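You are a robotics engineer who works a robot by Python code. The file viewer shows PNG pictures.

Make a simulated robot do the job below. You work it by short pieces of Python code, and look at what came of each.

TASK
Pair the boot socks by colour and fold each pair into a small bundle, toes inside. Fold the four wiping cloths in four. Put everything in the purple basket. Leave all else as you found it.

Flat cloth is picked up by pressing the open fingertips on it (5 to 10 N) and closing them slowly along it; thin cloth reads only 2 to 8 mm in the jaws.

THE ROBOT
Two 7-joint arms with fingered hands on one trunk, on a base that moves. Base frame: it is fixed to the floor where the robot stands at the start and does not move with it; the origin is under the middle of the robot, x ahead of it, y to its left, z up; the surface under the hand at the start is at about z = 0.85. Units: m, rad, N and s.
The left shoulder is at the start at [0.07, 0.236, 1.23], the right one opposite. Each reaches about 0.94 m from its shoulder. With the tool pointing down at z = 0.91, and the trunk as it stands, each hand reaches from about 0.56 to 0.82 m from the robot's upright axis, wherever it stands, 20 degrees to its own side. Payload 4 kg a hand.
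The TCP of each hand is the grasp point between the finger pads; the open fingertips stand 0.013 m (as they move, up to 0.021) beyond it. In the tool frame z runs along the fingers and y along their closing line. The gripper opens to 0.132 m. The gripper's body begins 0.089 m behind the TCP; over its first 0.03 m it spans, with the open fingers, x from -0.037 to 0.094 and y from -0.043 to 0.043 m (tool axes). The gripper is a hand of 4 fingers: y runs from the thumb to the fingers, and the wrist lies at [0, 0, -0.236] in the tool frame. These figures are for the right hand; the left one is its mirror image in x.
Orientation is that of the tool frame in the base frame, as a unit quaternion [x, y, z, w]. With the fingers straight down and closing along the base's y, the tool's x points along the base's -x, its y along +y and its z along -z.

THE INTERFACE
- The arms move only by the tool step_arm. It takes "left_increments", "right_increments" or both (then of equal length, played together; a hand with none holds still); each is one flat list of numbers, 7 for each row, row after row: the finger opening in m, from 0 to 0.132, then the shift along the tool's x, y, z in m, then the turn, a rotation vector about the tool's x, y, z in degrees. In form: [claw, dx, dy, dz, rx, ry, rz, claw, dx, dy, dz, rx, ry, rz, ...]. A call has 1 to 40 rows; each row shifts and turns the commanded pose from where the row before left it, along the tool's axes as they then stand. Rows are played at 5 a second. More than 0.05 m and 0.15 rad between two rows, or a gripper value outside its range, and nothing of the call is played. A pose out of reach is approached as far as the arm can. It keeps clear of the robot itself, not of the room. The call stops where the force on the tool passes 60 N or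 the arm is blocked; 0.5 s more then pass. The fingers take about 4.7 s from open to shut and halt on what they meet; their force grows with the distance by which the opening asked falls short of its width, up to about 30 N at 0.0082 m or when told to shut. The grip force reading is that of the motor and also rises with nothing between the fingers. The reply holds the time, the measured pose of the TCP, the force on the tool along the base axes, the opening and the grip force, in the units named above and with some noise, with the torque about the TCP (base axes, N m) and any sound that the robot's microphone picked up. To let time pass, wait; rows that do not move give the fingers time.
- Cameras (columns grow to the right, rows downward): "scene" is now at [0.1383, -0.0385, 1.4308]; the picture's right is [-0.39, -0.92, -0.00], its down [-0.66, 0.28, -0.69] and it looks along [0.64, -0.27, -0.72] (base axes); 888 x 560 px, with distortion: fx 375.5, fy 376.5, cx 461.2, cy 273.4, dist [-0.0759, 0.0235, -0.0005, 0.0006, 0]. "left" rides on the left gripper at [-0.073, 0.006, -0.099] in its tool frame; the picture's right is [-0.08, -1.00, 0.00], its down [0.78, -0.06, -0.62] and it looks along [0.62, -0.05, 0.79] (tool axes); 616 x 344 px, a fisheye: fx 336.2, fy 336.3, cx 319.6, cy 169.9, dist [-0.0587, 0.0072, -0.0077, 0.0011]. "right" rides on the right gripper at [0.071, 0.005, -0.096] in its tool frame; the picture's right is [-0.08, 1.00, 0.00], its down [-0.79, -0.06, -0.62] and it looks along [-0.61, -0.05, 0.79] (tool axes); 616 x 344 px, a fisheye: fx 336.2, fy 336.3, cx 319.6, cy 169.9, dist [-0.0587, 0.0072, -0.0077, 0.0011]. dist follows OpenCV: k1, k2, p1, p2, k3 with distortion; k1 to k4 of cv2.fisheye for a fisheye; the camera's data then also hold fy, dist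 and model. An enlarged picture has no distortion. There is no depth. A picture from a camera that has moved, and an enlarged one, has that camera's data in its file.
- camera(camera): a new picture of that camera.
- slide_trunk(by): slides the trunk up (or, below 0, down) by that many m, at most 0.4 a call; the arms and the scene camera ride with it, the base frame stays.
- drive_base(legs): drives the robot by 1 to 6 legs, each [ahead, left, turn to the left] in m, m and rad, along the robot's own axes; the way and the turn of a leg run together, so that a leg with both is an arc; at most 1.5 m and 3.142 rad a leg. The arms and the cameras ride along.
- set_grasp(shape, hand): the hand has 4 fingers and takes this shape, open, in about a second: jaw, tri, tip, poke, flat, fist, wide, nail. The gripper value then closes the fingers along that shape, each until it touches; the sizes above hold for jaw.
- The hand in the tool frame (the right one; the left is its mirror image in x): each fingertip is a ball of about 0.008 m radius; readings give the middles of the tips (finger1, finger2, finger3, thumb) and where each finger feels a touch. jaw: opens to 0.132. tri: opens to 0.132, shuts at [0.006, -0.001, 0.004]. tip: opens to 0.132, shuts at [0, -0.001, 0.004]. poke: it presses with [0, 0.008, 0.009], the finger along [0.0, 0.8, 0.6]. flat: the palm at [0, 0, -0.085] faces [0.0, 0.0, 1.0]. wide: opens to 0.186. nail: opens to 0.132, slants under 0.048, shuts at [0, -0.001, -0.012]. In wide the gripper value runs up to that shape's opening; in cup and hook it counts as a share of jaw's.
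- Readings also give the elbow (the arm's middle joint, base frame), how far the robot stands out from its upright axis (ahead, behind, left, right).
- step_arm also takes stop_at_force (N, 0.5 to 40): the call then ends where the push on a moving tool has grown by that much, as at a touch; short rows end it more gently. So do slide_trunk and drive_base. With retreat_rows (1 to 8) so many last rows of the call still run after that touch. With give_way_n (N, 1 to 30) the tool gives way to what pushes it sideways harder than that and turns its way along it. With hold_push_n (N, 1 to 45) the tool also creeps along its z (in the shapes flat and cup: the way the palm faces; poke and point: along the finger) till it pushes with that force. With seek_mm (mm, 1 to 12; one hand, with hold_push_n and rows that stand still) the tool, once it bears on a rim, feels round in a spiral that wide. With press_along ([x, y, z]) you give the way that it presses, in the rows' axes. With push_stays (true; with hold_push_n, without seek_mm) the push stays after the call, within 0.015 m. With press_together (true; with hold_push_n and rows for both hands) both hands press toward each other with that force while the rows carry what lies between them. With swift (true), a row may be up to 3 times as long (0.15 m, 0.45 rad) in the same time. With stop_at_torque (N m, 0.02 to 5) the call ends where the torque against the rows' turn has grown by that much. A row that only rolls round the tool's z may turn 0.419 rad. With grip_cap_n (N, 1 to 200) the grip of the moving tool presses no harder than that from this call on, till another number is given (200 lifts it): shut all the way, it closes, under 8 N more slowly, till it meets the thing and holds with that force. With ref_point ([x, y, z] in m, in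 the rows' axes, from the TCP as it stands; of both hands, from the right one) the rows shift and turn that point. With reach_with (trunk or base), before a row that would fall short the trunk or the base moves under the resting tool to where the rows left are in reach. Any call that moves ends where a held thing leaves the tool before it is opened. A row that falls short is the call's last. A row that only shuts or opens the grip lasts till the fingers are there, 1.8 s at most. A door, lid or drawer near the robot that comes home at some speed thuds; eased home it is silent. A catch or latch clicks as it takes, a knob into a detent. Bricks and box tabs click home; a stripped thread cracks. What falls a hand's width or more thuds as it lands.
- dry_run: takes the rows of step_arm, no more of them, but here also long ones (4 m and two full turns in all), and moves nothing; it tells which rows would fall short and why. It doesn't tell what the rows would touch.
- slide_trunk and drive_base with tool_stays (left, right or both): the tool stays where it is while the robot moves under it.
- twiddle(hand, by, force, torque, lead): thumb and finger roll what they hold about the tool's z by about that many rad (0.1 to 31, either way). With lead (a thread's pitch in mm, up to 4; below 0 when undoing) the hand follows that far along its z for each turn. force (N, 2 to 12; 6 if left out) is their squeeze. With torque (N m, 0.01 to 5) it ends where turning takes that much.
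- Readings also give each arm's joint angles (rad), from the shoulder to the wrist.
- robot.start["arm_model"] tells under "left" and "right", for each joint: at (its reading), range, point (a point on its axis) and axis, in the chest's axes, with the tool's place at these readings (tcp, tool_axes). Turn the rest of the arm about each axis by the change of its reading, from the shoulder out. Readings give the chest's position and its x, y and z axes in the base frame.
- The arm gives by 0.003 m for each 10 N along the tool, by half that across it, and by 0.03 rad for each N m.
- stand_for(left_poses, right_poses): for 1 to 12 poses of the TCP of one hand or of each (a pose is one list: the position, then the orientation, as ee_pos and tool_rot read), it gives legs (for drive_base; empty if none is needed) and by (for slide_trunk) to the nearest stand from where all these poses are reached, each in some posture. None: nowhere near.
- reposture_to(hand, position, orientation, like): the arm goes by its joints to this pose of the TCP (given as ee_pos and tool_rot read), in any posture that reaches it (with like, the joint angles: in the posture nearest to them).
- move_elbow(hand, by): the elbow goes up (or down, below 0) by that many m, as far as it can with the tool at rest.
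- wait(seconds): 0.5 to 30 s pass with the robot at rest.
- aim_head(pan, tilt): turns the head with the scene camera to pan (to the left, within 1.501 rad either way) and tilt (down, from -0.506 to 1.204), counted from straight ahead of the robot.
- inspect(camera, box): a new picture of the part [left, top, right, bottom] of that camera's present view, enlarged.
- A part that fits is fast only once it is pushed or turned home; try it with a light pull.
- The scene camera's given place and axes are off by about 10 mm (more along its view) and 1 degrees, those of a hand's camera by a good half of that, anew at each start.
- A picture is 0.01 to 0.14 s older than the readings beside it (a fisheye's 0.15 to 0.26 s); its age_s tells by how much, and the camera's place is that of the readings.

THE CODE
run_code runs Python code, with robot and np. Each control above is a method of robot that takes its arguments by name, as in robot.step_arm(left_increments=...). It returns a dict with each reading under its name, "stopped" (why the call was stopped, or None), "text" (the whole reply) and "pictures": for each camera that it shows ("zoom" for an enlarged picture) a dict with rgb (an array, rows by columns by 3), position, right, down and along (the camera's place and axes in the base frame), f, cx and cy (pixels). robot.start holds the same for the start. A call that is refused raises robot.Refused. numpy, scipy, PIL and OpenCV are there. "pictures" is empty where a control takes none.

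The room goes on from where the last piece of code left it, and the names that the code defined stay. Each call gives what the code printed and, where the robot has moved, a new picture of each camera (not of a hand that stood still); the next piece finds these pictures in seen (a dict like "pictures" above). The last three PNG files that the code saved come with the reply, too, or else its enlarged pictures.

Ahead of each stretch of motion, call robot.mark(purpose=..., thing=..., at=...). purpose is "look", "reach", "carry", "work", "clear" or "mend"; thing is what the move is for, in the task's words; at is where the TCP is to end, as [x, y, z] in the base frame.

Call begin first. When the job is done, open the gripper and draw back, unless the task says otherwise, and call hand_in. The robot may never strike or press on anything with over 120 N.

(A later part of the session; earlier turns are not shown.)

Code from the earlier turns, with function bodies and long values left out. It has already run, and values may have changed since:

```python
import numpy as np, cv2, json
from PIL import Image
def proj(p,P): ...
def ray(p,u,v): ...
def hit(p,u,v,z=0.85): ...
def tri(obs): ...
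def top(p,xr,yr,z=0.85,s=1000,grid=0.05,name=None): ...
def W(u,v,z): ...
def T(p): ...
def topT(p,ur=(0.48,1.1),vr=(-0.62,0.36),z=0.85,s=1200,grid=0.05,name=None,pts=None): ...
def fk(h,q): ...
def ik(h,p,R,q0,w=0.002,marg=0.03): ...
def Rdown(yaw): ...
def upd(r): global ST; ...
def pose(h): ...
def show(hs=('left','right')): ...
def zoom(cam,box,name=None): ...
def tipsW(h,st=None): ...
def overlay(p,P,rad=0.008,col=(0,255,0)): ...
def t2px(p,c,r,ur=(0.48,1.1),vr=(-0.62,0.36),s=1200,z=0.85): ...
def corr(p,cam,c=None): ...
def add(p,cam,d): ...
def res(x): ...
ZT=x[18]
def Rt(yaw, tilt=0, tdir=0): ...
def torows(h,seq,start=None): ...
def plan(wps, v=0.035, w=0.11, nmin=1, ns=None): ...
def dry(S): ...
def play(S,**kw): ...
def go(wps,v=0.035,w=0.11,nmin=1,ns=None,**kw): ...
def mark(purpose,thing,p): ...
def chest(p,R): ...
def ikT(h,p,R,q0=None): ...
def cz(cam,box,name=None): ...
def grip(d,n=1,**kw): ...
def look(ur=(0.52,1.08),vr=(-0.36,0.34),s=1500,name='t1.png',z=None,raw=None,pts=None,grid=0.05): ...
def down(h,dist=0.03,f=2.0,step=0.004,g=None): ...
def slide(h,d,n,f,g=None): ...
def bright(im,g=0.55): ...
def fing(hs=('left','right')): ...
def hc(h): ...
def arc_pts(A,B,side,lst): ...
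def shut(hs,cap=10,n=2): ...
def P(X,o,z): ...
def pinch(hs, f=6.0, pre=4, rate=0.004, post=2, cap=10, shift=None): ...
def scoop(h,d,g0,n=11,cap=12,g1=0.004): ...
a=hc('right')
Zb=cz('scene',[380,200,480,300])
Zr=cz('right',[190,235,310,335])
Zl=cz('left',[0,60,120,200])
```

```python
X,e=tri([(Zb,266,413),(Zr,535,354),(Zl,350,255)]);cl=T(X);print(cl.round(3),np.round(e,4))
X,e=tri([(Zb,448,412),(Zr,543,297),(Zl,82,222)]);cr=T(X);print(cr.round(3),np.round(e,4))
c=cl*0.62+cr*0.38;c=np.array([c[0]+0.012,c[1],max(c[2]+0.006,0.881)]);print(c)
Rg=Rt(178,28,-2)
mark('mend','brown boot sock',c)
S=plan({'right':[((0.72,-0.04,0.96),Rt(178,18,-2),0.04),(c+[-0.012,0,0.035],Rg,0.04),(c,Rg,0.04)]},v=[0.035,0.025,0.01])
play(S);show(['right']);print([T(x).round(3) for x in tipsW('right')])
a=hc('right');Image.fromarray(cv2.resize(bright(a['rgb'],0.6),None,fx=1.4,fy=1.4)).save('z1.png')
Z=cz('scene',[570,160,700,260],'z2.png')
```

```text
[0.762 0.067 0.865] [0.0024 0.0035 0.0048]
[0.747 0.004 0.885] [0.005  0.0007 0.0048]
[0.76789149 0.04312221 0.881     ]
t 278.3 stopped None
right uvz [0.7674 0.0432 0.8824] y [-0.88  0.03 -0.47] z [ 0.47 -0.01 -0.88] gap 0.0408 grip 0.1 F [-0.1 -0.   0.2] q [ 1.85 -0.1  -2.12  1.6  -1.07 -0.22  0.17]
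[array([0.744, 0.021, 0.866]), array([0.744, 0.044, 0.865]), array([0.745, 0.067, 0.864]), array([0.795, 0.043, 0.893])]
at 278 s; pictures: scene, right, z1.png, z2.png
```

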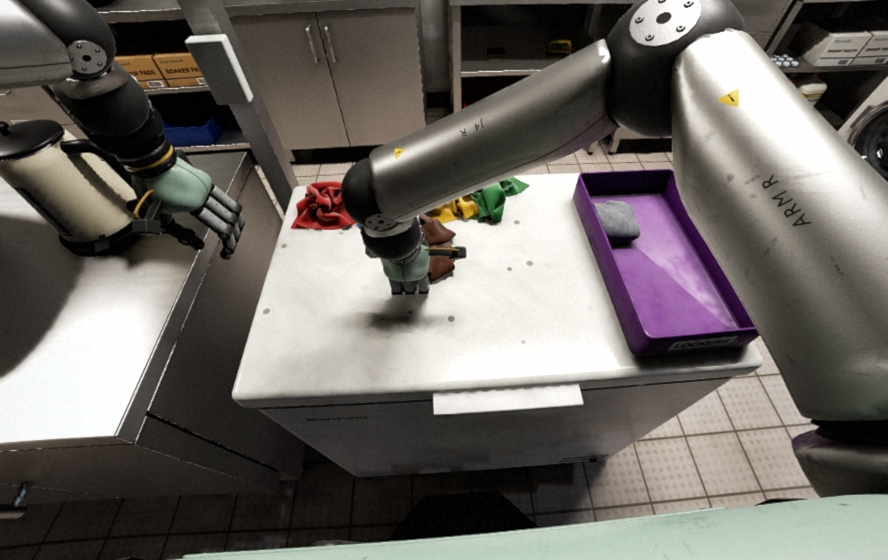

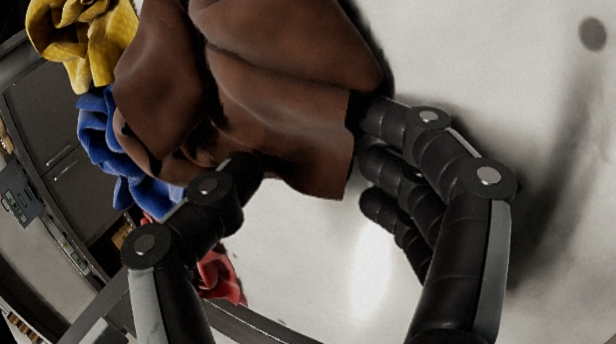

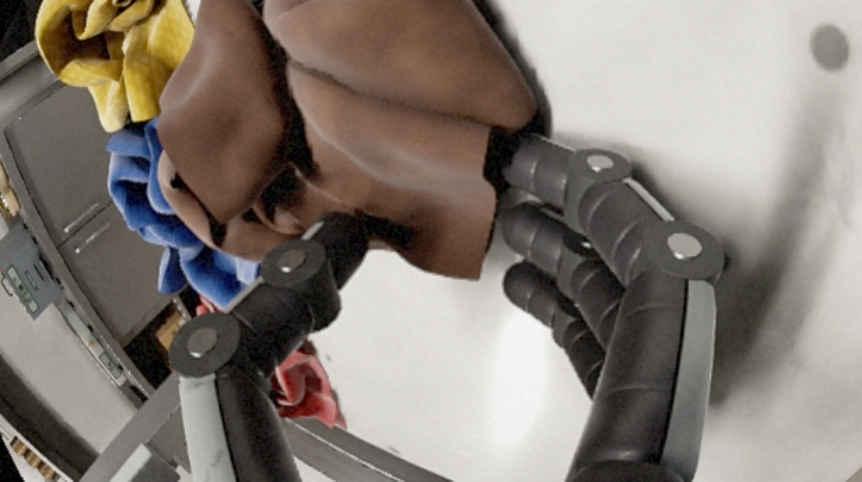

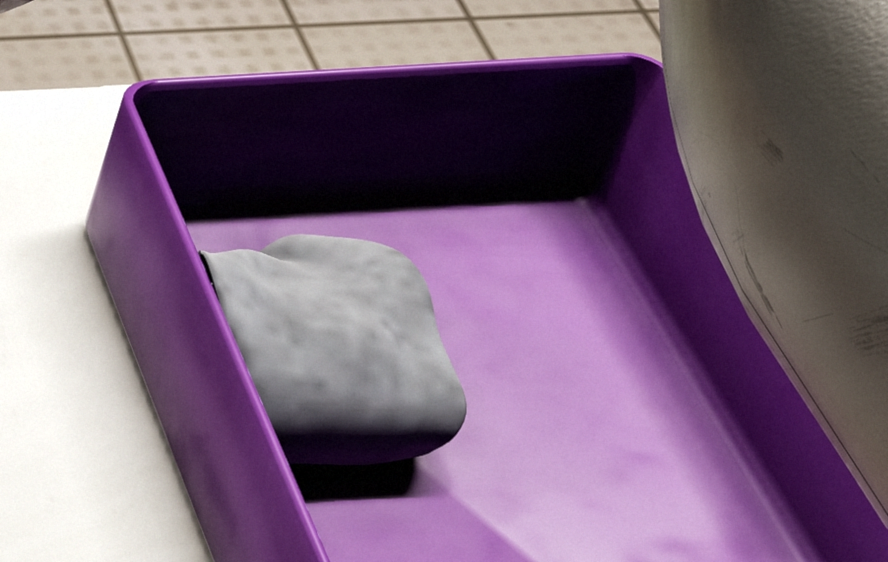

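```python
r=scoop('right',[0.007,0,-0.005],0.04,n=9,cap=10);fing(['right'])
p,R=pose('right')
mark('mend','brown boot sock',(0.74,-0.04,1.26))
S=plan({'right':[(p+[-0.002,0,0.02],None,0),((0.765,0.02,1.02),Rt(180,35,0),0),((0.76,-0.02,1.15),Rt(180,45,0),0)]},v=[0.008,0.022,0.028])
t=dry(S);print(t)
if 'every row' in t: play(S);show(['right']);fing(['right'])
```

```text
right tips [[23.6, 5.9, 4.1], [-0.5, 11.6, 4.9], [-23.2, 5.2, 2.9], [0.6, -7.8, 0.5]] gap 0.003 grip 9.4
every row is in reach
right fingertips at the last pose, as now bent (base frame): [[0.697, -0.3, 1.143], [0.703, -0.278, 1.139], [0.713, -0.257, 1.144], [0.712, -0.281, 1.154]]
t 286.8 stopped None
right uvz [ 0.759  -0.0203  1.15  ] y [-0.71 -0.01 -0.71] z [ 0.71 -0.   -0.71] gap 0.0003 grip 9.8 F [-0.1 -0.1  0. ] q [ 2.4   0.15 -1.93  2.   -1.24 -0.11  0.25]
right tips [[22.9, 3.0, 2.5], [-0.5, 10.9, 5.4], [-22.8, 3.1, 2.6], [0.0, -6.3, 1.8]] gap 0.0003 grip 9.8
at 287 s; pictures: scene, right
```

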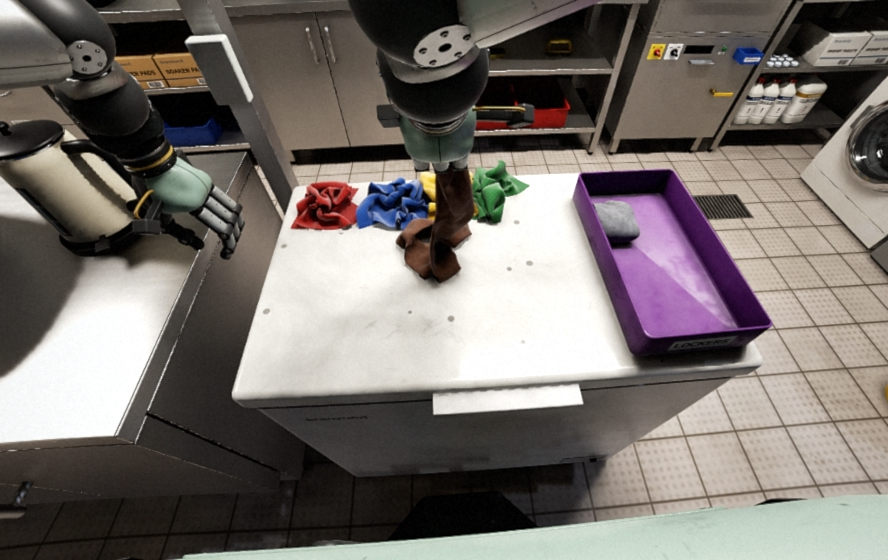

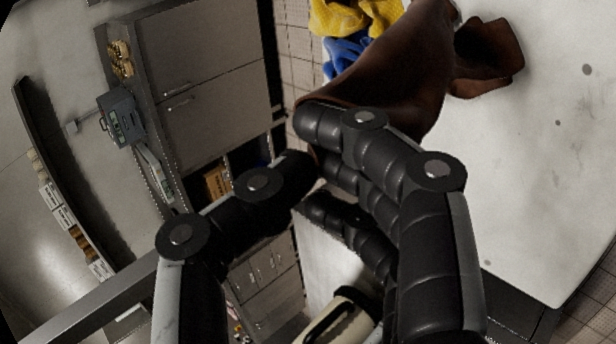

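```python
mark('mend','brown boot sock',(0.78,-0.2,1.29))
S=plan({'right':[((0.76,-0.04,1.27),Rt(175,48,-5),0),((0.77,-0.12,1.31),Rt(165,48,-15),0),((0.78,-0.21,1.30),Rt(152,48,-28),0)]},v=[0.025,0.02,0.018])
t=dry(S);print(t)
if 'every row' in t: play(S);show(['right']);fing(['right'])
Z=cz('scene',[370,0,760,330],'z1.png')
```

```text
every row is in reach
right fingertips at the last pose, as now bent (base frame): [[0.644, -0.48, 1.295], [0.659, -0.463, 1.287], [0.678, -0.45, 1.295], [0.664, -0.469, 1.302]]
t 291.0 stopped None
right uvz [ 0.7798 -0.2103  1.2995] y [-0.59  0.32 -0.74] z [ 0.66 -0.35 -0.67] gap 0.0003 grip 10.3 F [ 0.2 -0.2  0.1] q [ 2.77  0.29 -2.2   1.86 -1.35  0.21  0.21]
right tips [[22.9, 3.0, 2.5], [-0.5, 10.9, 5.4], [-22.8, 3.1, 2.6], [0.0, -6.3, 1.8]] gap 0.0003 grip 10.3
at 292 s; pictures: scene, right, z1.png
```

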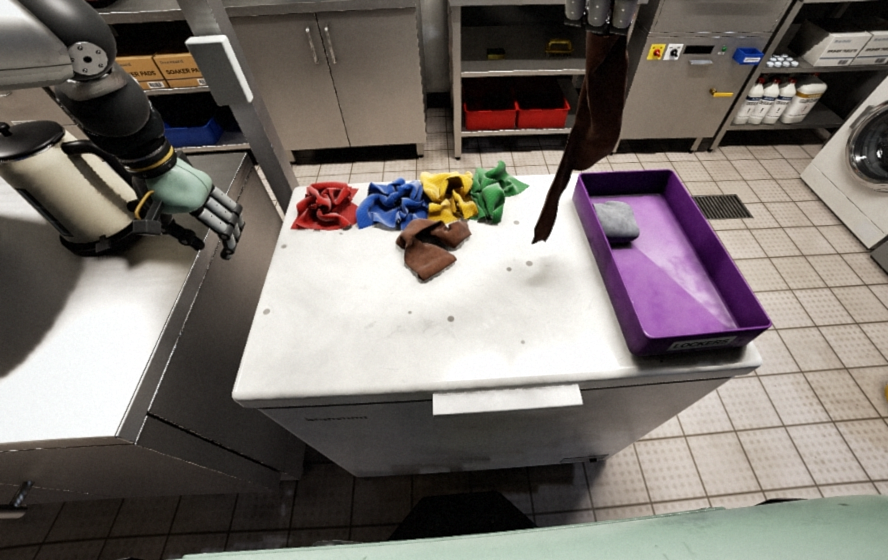

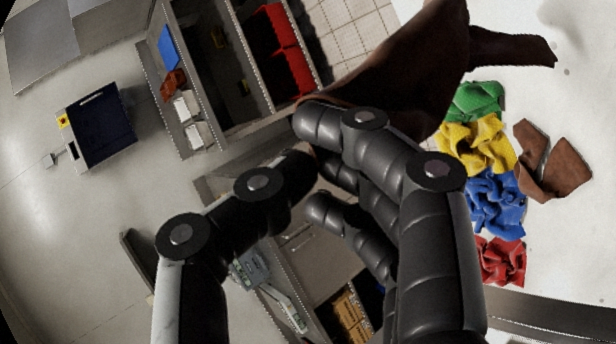

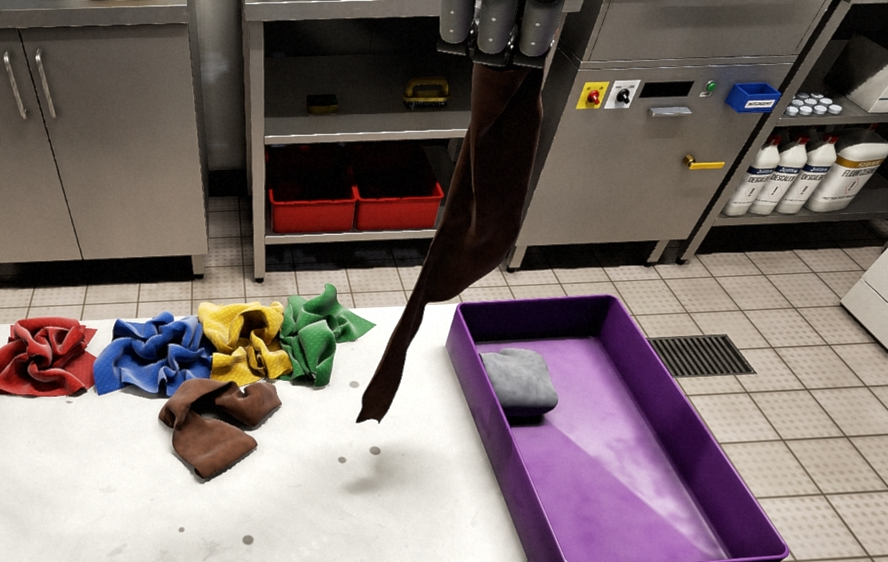

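```python
Za=cz('scene',[490,110,640,260]);Image.fromarray(bright(Za['rgb'],0.5)).save('z1.png')
Zr=cz('right',[400,0,600,150]);Image.fromarray(bright(Zr['rgb'],0.5)).save('z2.png')
```

```text
at 294 s; pictures: z1.png, z2.png
```

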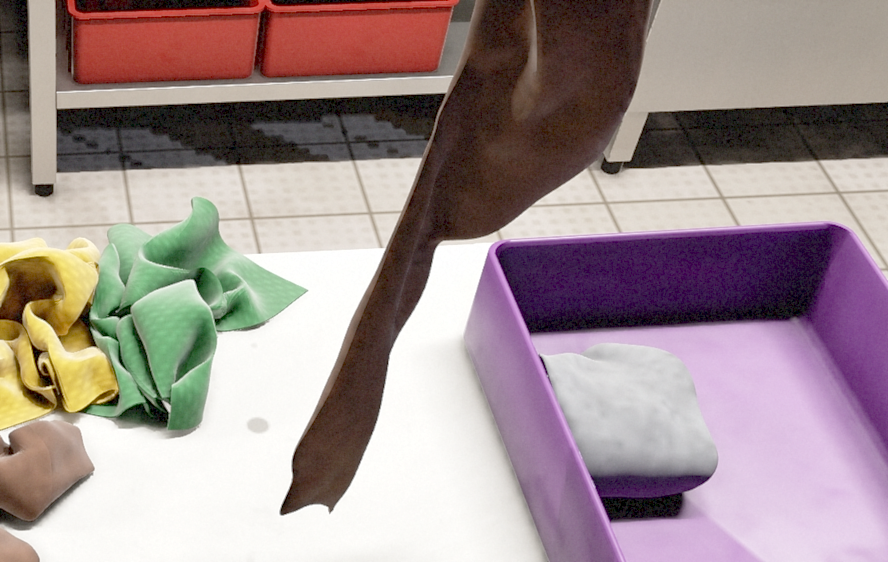

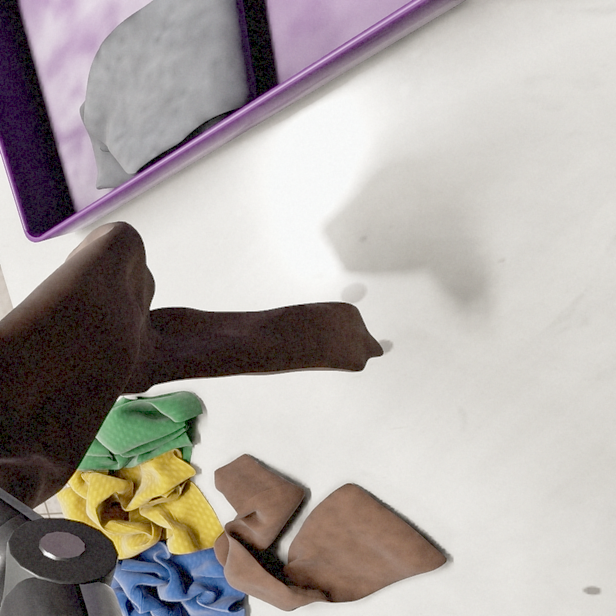

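```python
X,e=tri([(Za,281,514),(Zr,381,352)]);toe=T(X);print(toe.round(3),np.round(e,4));off=toe-pose('right')[0];print(off.round(3))
def unroll(toe,heel,cuff,Lh,off,z0=0.862):
    toe=np.r_[toe,0];heel=np.r_[heel,0];cuff=np.r_[cuff,0]
    Lf=np.linalg.norm(heel-toe);df=(heel-toe)/Lf;Ll=np.linalg.norm(cuff-heel);dl=(cuff-heel)/Ll
    af=np.degrees(np.arctan2(df[1],df[0]))%360;al=np.degrees(np.arctan2(dl[1],dl[0]))%360
    o=np.r_[-off[:2],0]
    return [(toe+o+[0,0,z0+Lh+0.012],af-8),(toe+o+df*0.03+[0,0,z0+Lh-0.015],af-8),(toe+df*Lf*0.6+o*0.6+[0,0,z0+Lh-Lf*0.5],af-14),(heel+dl*0.03+[0,0,z0+Ll+0.0],0.5*(af+al)-8),(heel+dl*Ll*0.6+[0,0,z0+Ll*0.5],al),(cuff-dl*0.012+[0,0,z0+0.035],al),(cuff+[0,0,z0+0.022],al)]
UN=unroll((0.865,-0.243),(0.65,-0.19),(0.595,-0.02),-off[2],off)
tl=[48,48,44,38,32,28,27]
mark('mend','brown boot sock',UN[-1][0])
S=plan({'right':[(p,Rt(a,t_,a-180),0) for (p,a),t_ in zip(UN,tl)]},v=[0.015,0.012,0.022,0.022,0.022,0.02,0.008])
t=dry(S);print(t)
if 'every row' in t: play(S);show(['right']);fing(['right'])
Z=look(ur=(0.52,0.95),vr=(-0.34,0.12),s=1800,raw='z1.png')
```

```text
[ 0.749 -0.159  0.935] [0.0013 0.0013]
[-0.03   0.051 -0.364]
every row is in reach
right fingertips at the last pose, as now bent (base frame): [[0.527, -0.221, 0.88], [0.551, -0.217, 0.873], [0.573, -0.223, 0.879], [0.55, -0.23, 0.885]]
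t 302.0 stopped None
right uvz [ 0.5932 -0.0219  0.8835] y [-0.27  0.85 -0.46] z [ 0.14 -0.44 -0.89] gap 0.0 grip 10.2 F [ 0.1 -0.2  0.6] q [ 2.01 -0.36 -2.16  1.76 -1.26  0.35  1.66]
right tips [[22.9, 3.0, 2.5], [-0.5, 10.9, 5.4], [-22.8, 3.1, 2.6], [0.0, -6.3, 1.8]] gap 0.0 grip 10.2
at 302 s; pictures: scene, right, z1.png, t1.png
```

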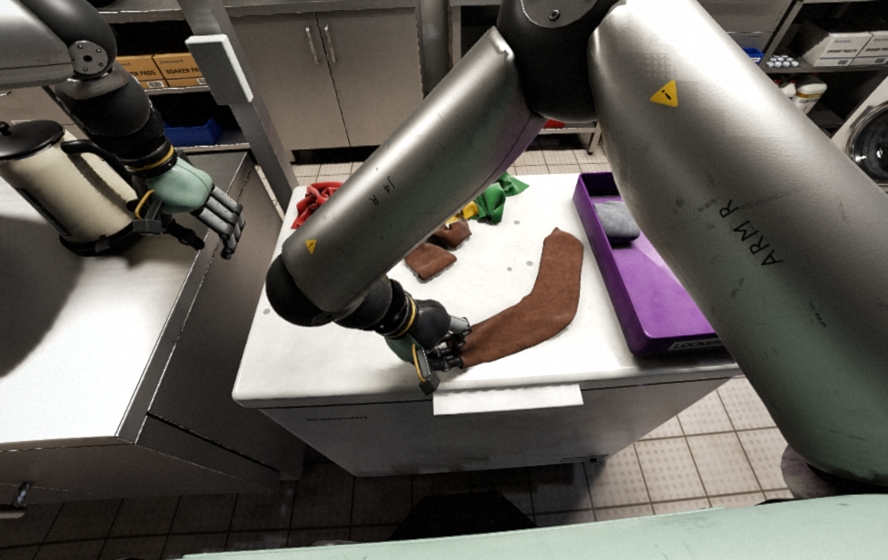

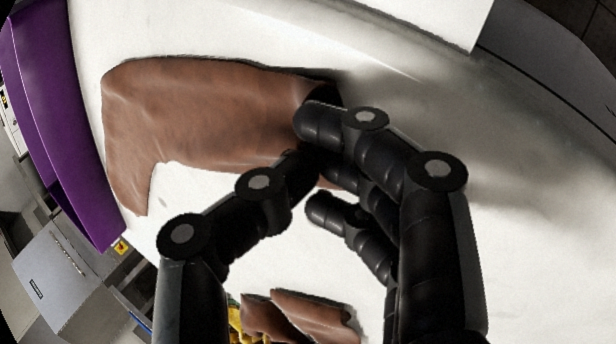

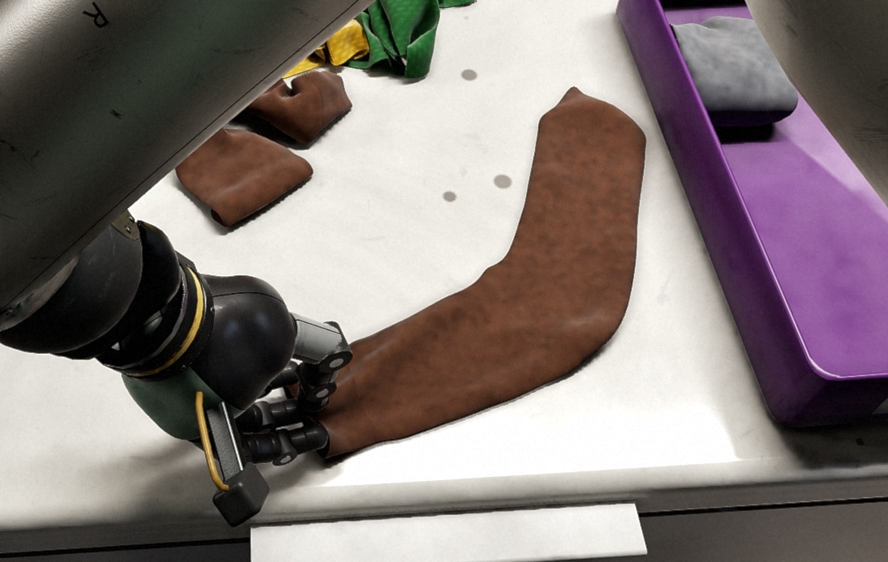

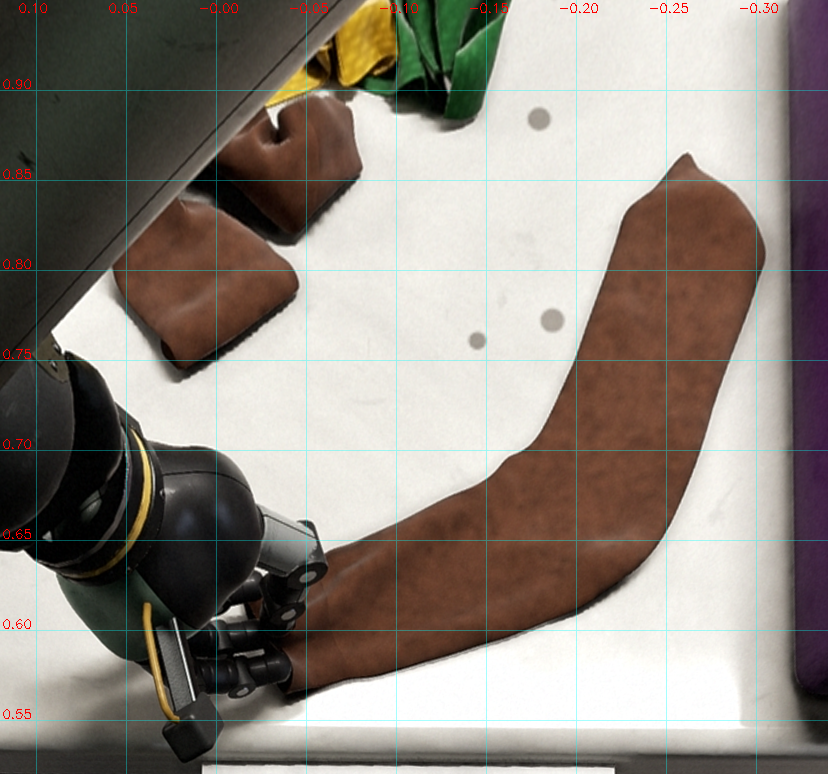

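```python
mark('clear','brown boot sock',(0.70,-0.17,0.99))
p,R=pose('right')
go({'right':[(p+[-0.003,0.009,0.004],None,0.03)]},nmin=6)
go({'right':[(p+[-0.008,0.022,0.04],Rt(107,20,-73),0.03),((0.66,-0.10,0.98),Rt(110,5,-70),0.034),((0.74,-0.21,0.99),Rt(100),0.034)]},v=[0.015,0.03,0.035]);show(['right'])
Z=look(ur=(0.52,0.95),vr=(-0.34,0.12),s=1800)
Zb=cz('scene',[385,200,485,295]);Image.fromarray(bright(Zb['rgb'],0.65)).save('z1.png')
Zl=cz('left',[0,60,130,200]);Image.fromarray(bright(Zl['rgb'],0.6)).save('z2.png')
```

```text
t 307.2 stopped None
right uvz [ 0.7417 -0.208   0.9896] y [-0.18  0.98 -0.  ] z [-0. -0. -1.] gap 0.0336 grip 0.0 F [-0.3 -0.1  0.4] q [ 2.16  0.49 -2.24  1.74 -1.13  0.45  1.  ]
at 307 s; pictures: scene, right, t1.png, z1.png, z2.png
```

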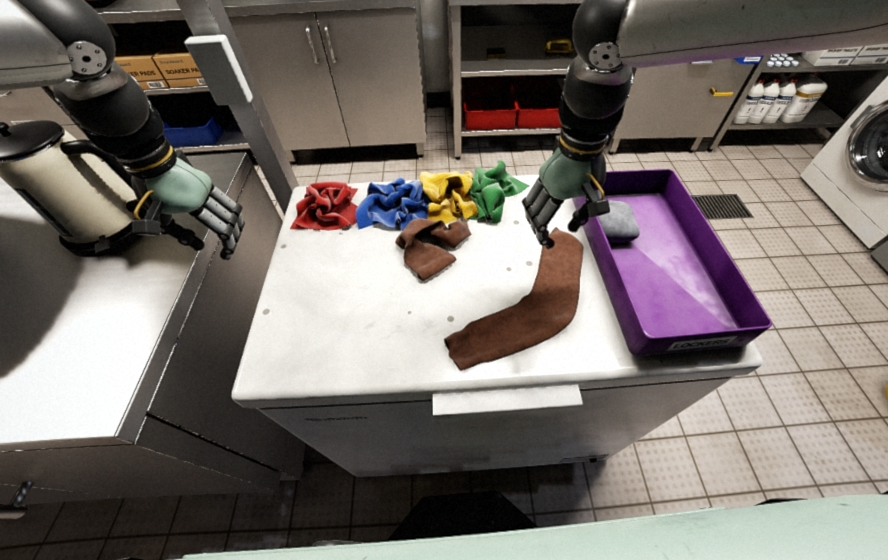

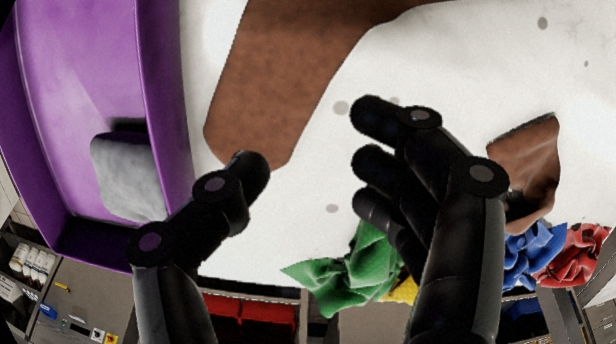

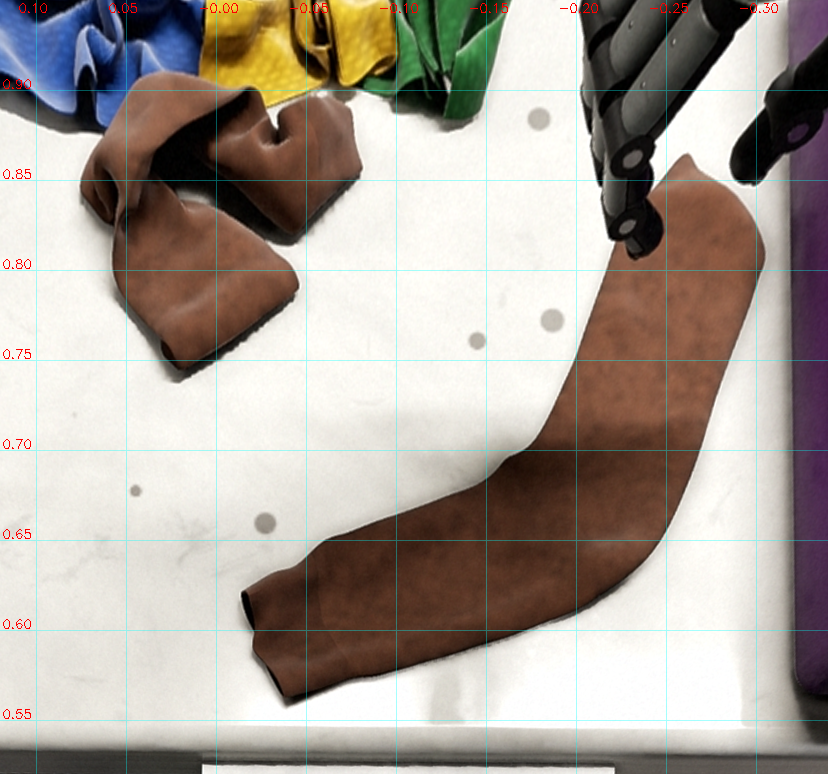

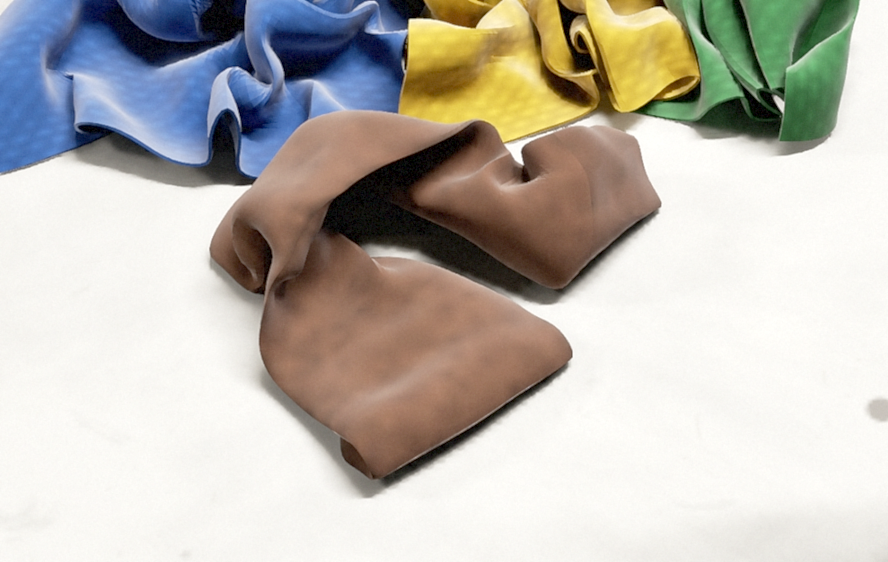

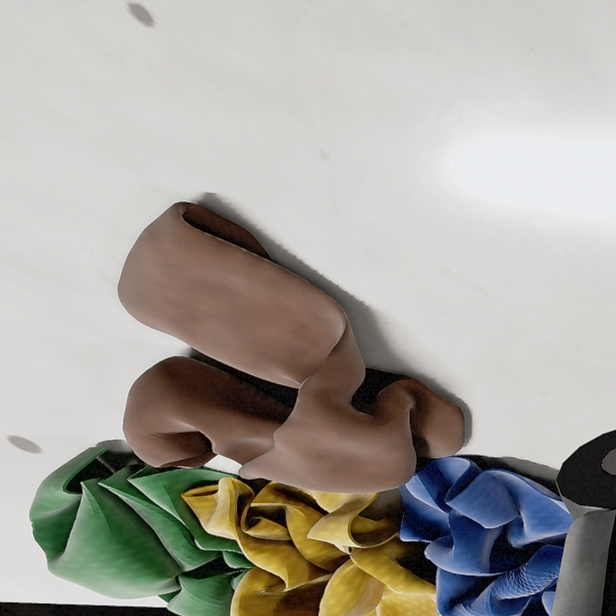

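```python
c=np.array([0.858,-0.066,0.873])
mark('mend','brown boot sock',c)
go({'right':[(c+[-0.01,-0.02,0.07],Rt(80),0.036),(c+[0,0,0.03],Rt(78),0.036),(c,None,0.036)]},v=[0.035,0.02,0.01])
a=hc('right');Image.fromarray(cv2.resize(bright(a['rgb'],0.6),None,fx=1.4,fy=1.4)).save('z1.png')
r=pinch(['right'],5.0,shift={'right':1});show(['right']);fing(['right'])
p,R=pose('right')
if not r['stopped']:
    go({'right':[(p+[-0.002,0,0.02],None,0),((0.83,-0.04,1.0),Rt(90,15,0),0),((0.80,-0.03,1.15),Rt(100,32,0),0),((0.79,-0.08,1.28),Rt(110,42,-10),0)]},v=[0.008,0.022,0.028,0.025]);show(['right']);fing(['right'])
Z=cz('scene',[350,0,740,330]);Image.fromarray(bright(Z['rgb'],0.6)).save('z2.png')
```

```text
t 313.9 stopped None
right uvz [ 0.8622 -0.0505  0.8701] y [0.21 0.98 0.  ] z [-0.  0. -1.] gap 0.0078 grip 9.7 F [0.1 0.8 4.8] q [ 1.7  -0.14 -2.29  0.74 -1.12  0.62  1.2 ]
right tips [[22.8, 8.5, 3.6], [0.5, 11.0, 4.1], [-22.6, 8.1, 3.8], [-0.1, -7.6, 1.2]] gap 0.0078 grip 9.7
t 318.6 stopped None
right uvz [ 0.7891 -0.0809  1.2777] y [-0.22  0.92 -0.33] z [ 0.65 -0.12 -0.75] gap 0.003 grip 10.7 F [-0.4 -0.5 -0.1] q [ 2.62  0.2  -2.01  1.72 -1.29  0.25  1.09]
right tips [[22.7, 5.2, 3.1], [-0.6, 12.3, 6.0], [-22.6, 5.3, 3.5], [0.1, -6.2, 1.3]] gap 0.003 grip 10.7
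at 319 s; pictures: scene, right, z1.png, z2.png
```

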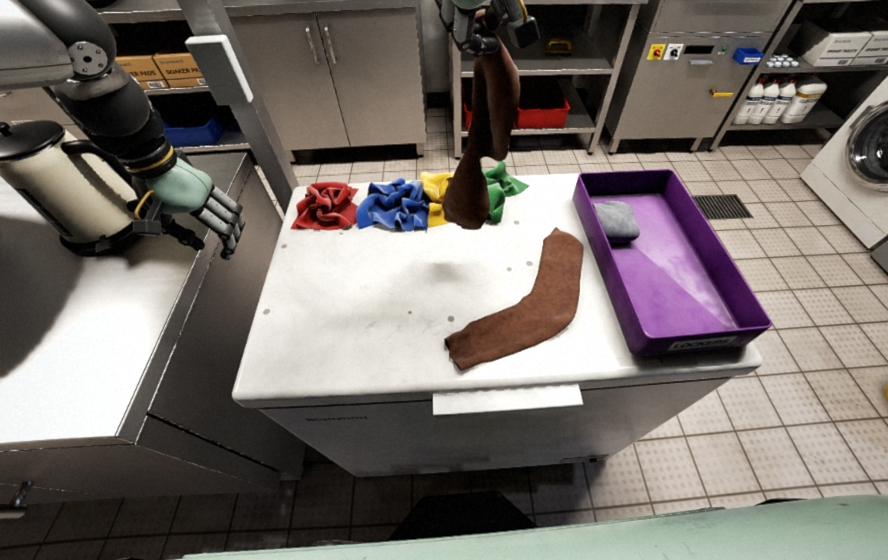

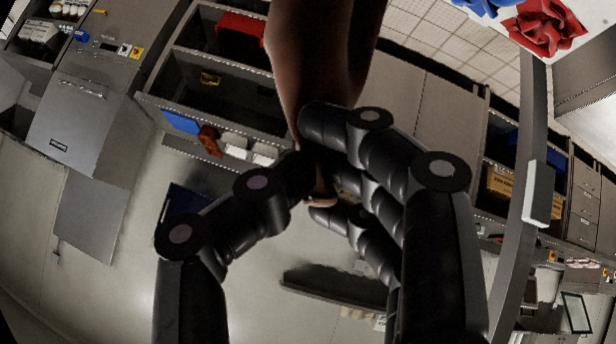

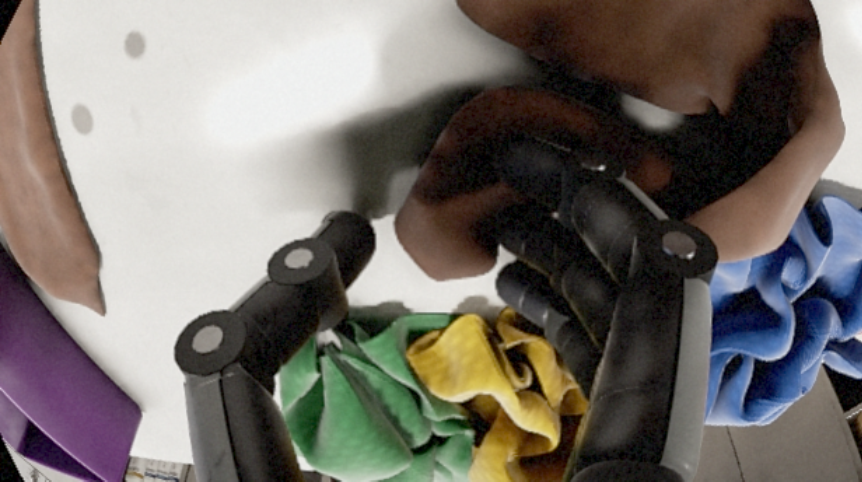

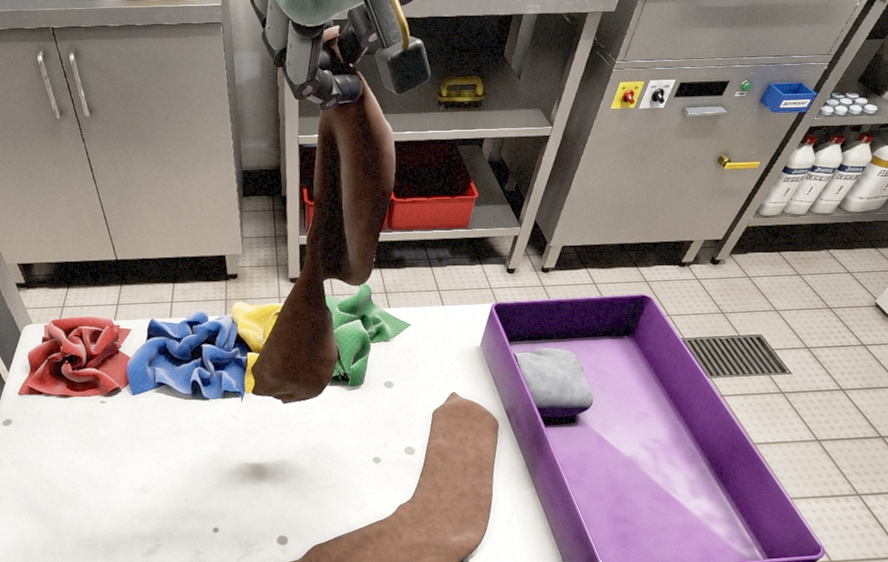

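```python
Za=cz('scene',[400,20,560,240]);Image.fromarray(bright(Za['rgb'],0.5)).save('z1.png')
a=hc('left');Image.fromarray(cv2.resize(bright(a['rgb'],0.6),None,fx=1.5,fy=1.5)).save('z2.png')
Zc=cz('scene',[420,140,520,240]);Image.fromarray(bright(Zc['rgb'],0.5)).save('z3.png')
```

```text
at 321 s; pictures: z1.png, z2.png, z3.png
```

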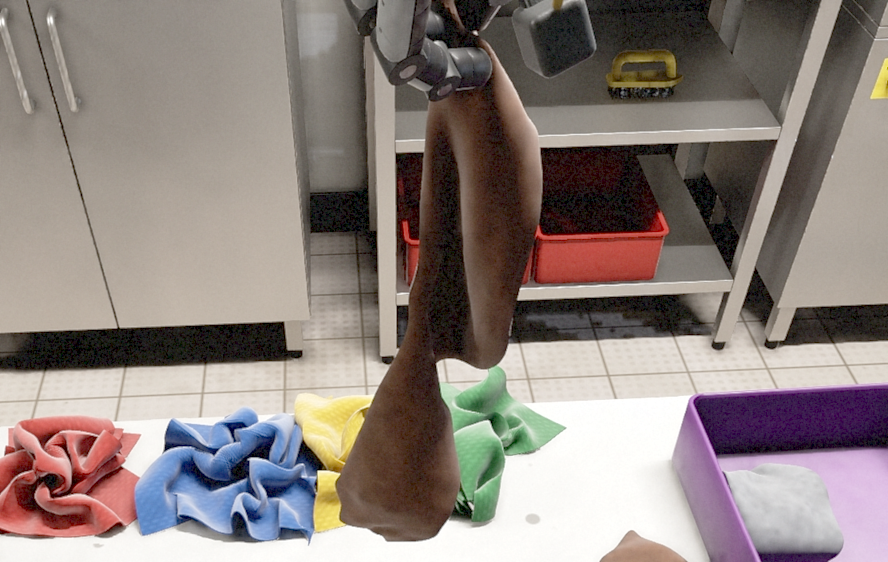

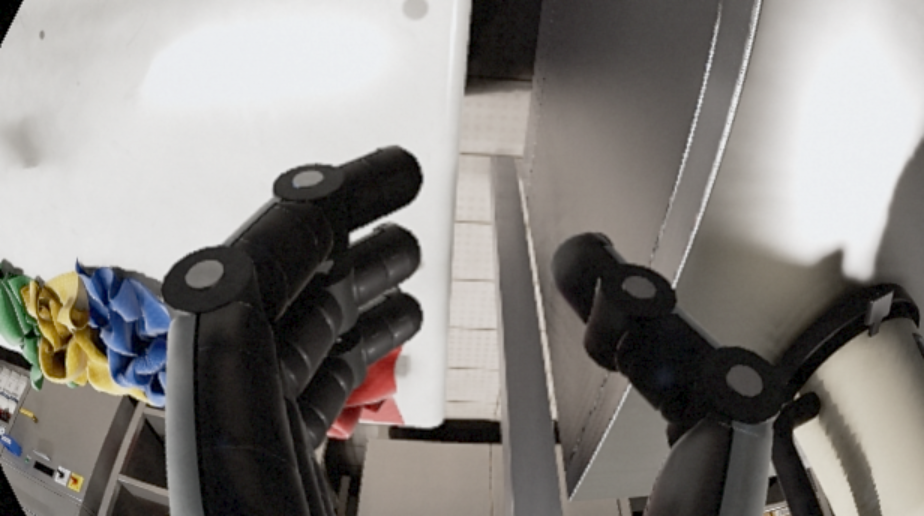

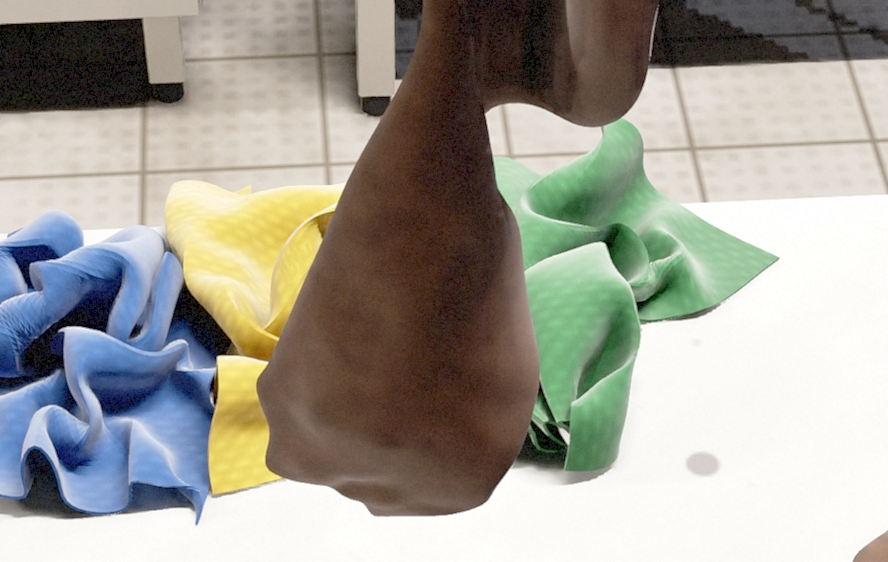

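```python
sc=corr(seen['scene'],'scene')
print('old shadow',T(hit(sc,527,277,ZT)).round(3),'new',T(hit(sc,445,270,ZT)).round(3))
o=T(Zc['position']);d=T(ray(Zc,400,505));toe=o+d*(0.765-o[0])/d[0];print(toe.round(3));off=toe-pose('right')[0];print(off.round(3))
UN=unroll((0.82,-0.245),(0.655,-0.198),(0.598,-0.028),-off[2],off)
tl=[42,42,38,30,22,14,12]
mark('carry','brown boot sock',UN[-1][0])
S=plan({'right':[(UN[0][0]+[0,0.02,0.04],Rt(98,42,-20),0)]+[(p,Rt(max(a-62,52),t_,a-180),0) for (p,a),t_ in zip(UN,tl)]},v=[0.02,0.012,0.012,0.022,0.022,0.022,0.02,0.008])
t=dry(S);print(t)
if 'every row' in t: play(S);show(['right']);fing(['right'])
Z=look(ur=(0.52,0.95),vr=(-0.34,0.12),s=1800,raw='z1.png')
```

```text
old shadow [ 0.742 -0.178  0.853] new [ 0.77  -0.022  0.853]
[ 0.765 -0.055  0.968]
[-0.024  0.026 -0.309]
every row is in reach
right fingertips at the last pose, as now bent (base frame): [[0.547, -0.21, 0.875], [0.565, -0.226, 0.876], [0.571, -0.248, 0.883], [0.55, -0.235, 0.883]]
t 329.4 stopped None
right uvz [ 0.6    -0.0273  0.8831] y [ 0.62  0.78 -0.11] z [ 0.07 -0.2  -0.98] gap 0.0027 grip 10.6 F [0.  0.  0.5] q [ 1.98 -0.08 -2.11  1.92 -1.12  0.2   2.58]
right tips [[22.7, 5.2, 3.1], [0.4, 11.7, 5.1], [-23.1, 3.7, 3.0], [0.1, -6.2, 1.3]] gap 0.0027 grip 10.6
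at 329 s; pictures: scene, right, z1.png, t1.png
```

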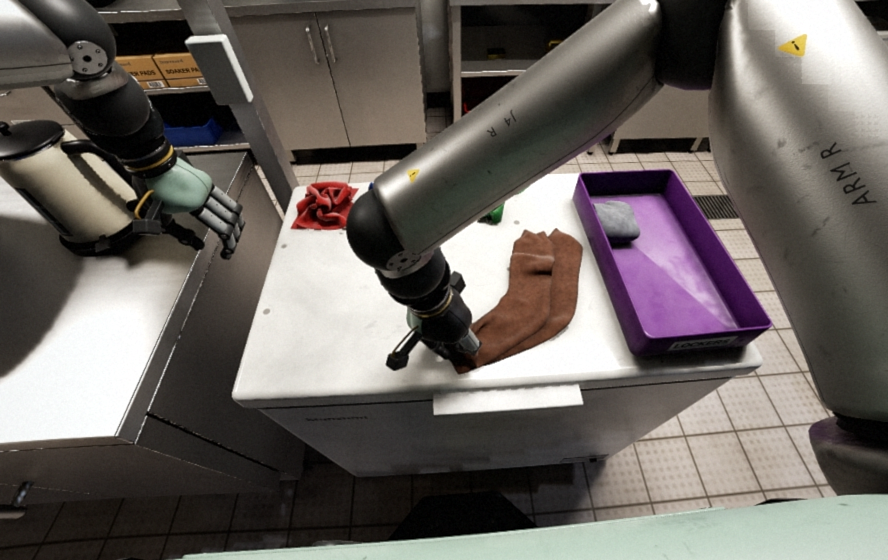

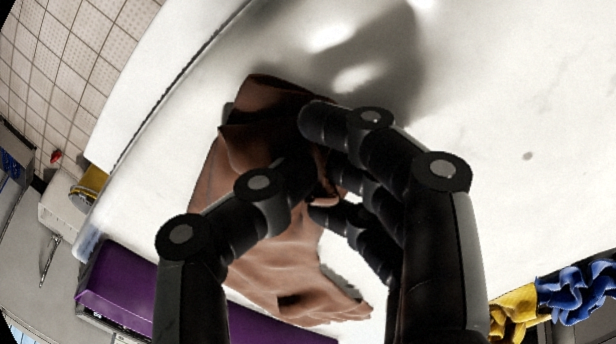

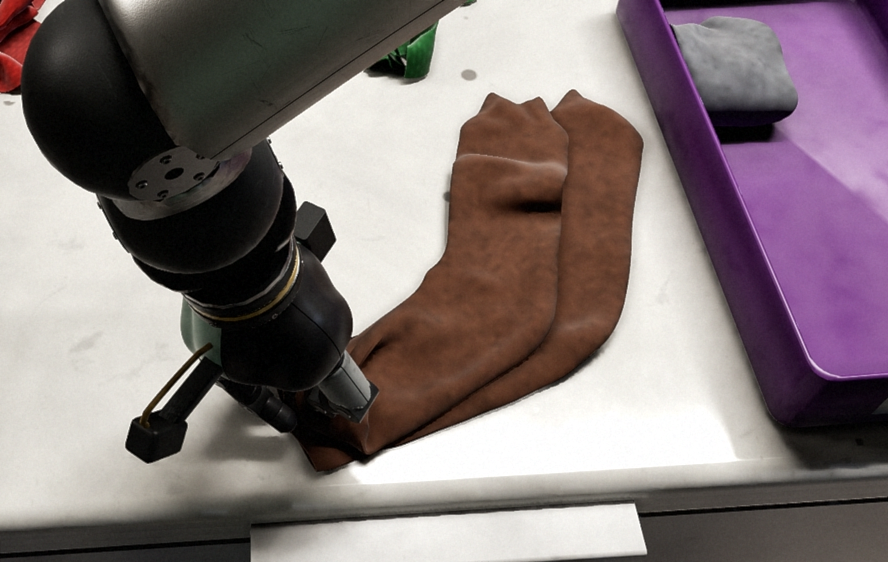

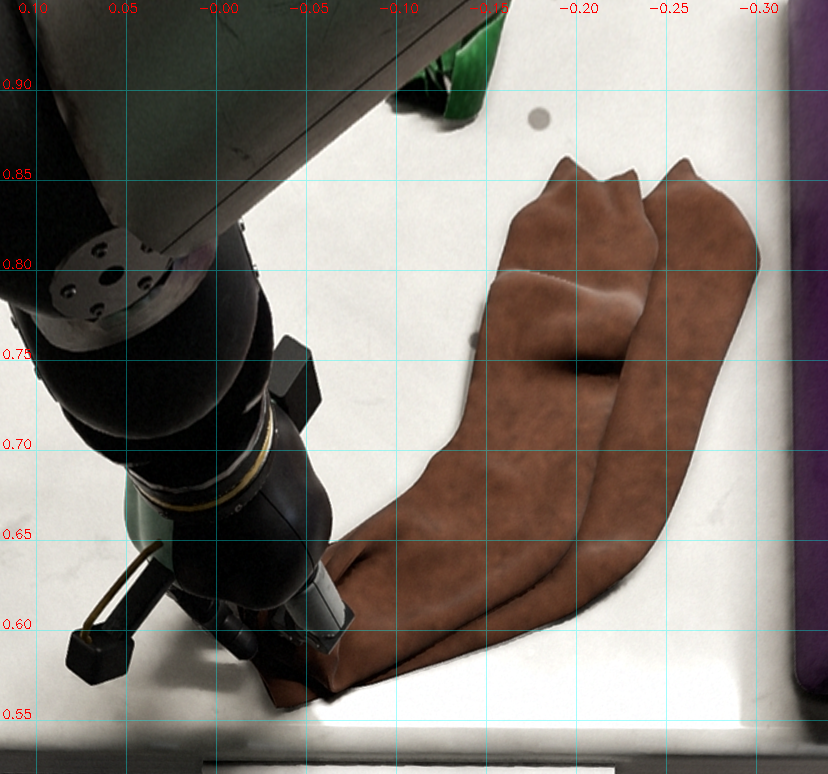

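```python
off2=np.array([off[0]+0.012,off[1]+0.048,-0.35])
UN2=unroll((0.84,-0.248),(0.655,-0.235),(0.592,-0.06),0.35,off2)
mark('mend','brown boot sock',UN2[-1][0])
back=[(UN[4][0],Rt(52,22,-70),0),(UN[3][0]+[0,-0.01,0.03],Rt(68,30,-50),0),(UN2[0][0]+[-0.06,0.05,0.01],Rt(90,40,-25),0),(UN2[0][0]+[0,0,0.015],Rt(100,42,-18),0)]
S=plan({'right':back},v=[0.025,0.03,0.028,0.015])
t=dry(S);print(t)
if 'every row' in t: play(S);show(['right']);fing(['right'])
Za=cz('scene',[470,20,730,300]);Image.fromarray(bright(Za['rgb'],0.6)).save('z1.png')
print([(p.round(3),round(a)) for p,a in UN2])
```

```text
every row is in reach
right fingertips at the last pose, as now bent (base frame): [[0.673, -0.592, 1.22], [0.695, -0.587, 1.23], [0.71, -0.595, 1.248], [0.688, -0.602, 1.239]]
t 335.2 stopped None
right uvz [ 0.8517 -0.3239  1.2377] y [-0.05  0.95 -0.31] z [ 0.64 -0.21 -0.74] gap 0.003 grip 10.2 F [-0.2 -0.2 -0.1] q [ 2.59  0.64 -2.27  1.75 -1.22  0.05  0.81]
right tips [[22.7, 5.2, 3.1], [0.4, 11.7, 5.1], [-23.1, 3.7, 3.0], [0.1, -6.2, 1.3]] gap 0.003 grip 10.2
[(array([ 0.852, -0.322,  1.224]), 168), (array([ 0.822, -0.32 ,  1.197]), 168), (array([ 0.736, -0.285,  1.119]), 162), (array([ 0.645, -0.207,  1.048]), 135), (array([ 0.617, -0.13 ,  0.955]), 110), (array([ 0.596, -0.071,  0.897]), 110), (array([ 0.592, -0.06 ,  0.884]), 110)]
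at 336 s; pictures: scene, right, z1.png
```

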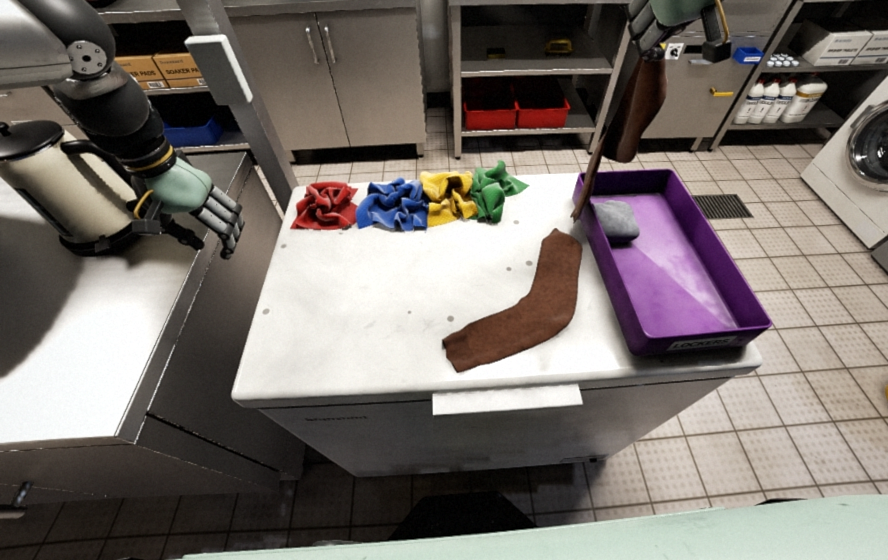

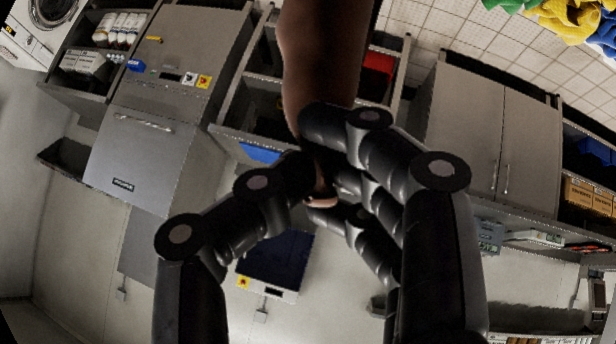

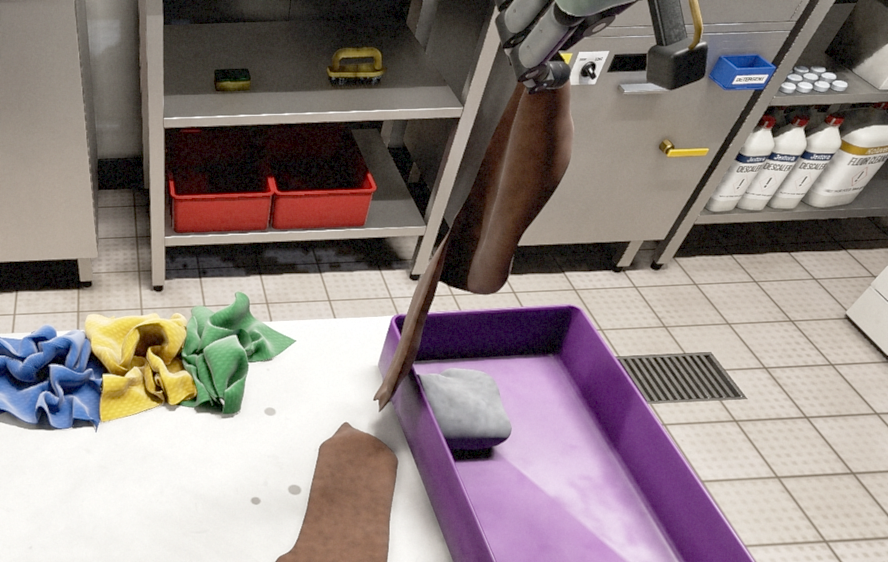

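```python
UN2=unroll((0.852,-0.25),(0.652,-0.222),(0.590,-0.05),0.348,np.array([0.0,0.028,0]))
mark('carry','brown boot sock',UN2[-1][0])
S=plan({'right':[(p,Rt(max(a-56,54),t_,a-180),0) for (p,a),t_ in zip(UN2,tl)]},v=[0.012,0.012,0.022,0.022,0.022,0.02,0.008])
t=dry(S);print(t)
if 'every row' in t: play(S);show(['right']);fing(['right'])
Z=look(ur=(0.52,0.95),vr=(-0.34,0.12),s=1800,raw='z1.png')
```

```text
every row is in reach
right fingertips at the last pose, as now bent (base frame): [[0.527, -0.228, 0.879], [0.546, -0.243, 0.88], [0.552, -0.265, 0.886], [0.531, -0.252, 0.886]]
t 342.8 stopped None
right uvz [ 0.5889 -0.0495  0.8853] y [ 0.59  0.8  -0.12] z [ 0.06 -0.19 -0.98] gap 0.003 grip 9.8 F [0.  0.  0.1] q [ 2.   -0.02 -2.12  2.01 -1.1   0.18  2.57]
right tips [[22.7, 5.2, 3.1], [0.4, 11.7, 5.1], [-23.1, 3.7, 3.0], [0.1, -6.2, 1.3]] gap 0.003 grip 9.8
at 343 s; pictures: scene, right, z1.png, t1.png
```

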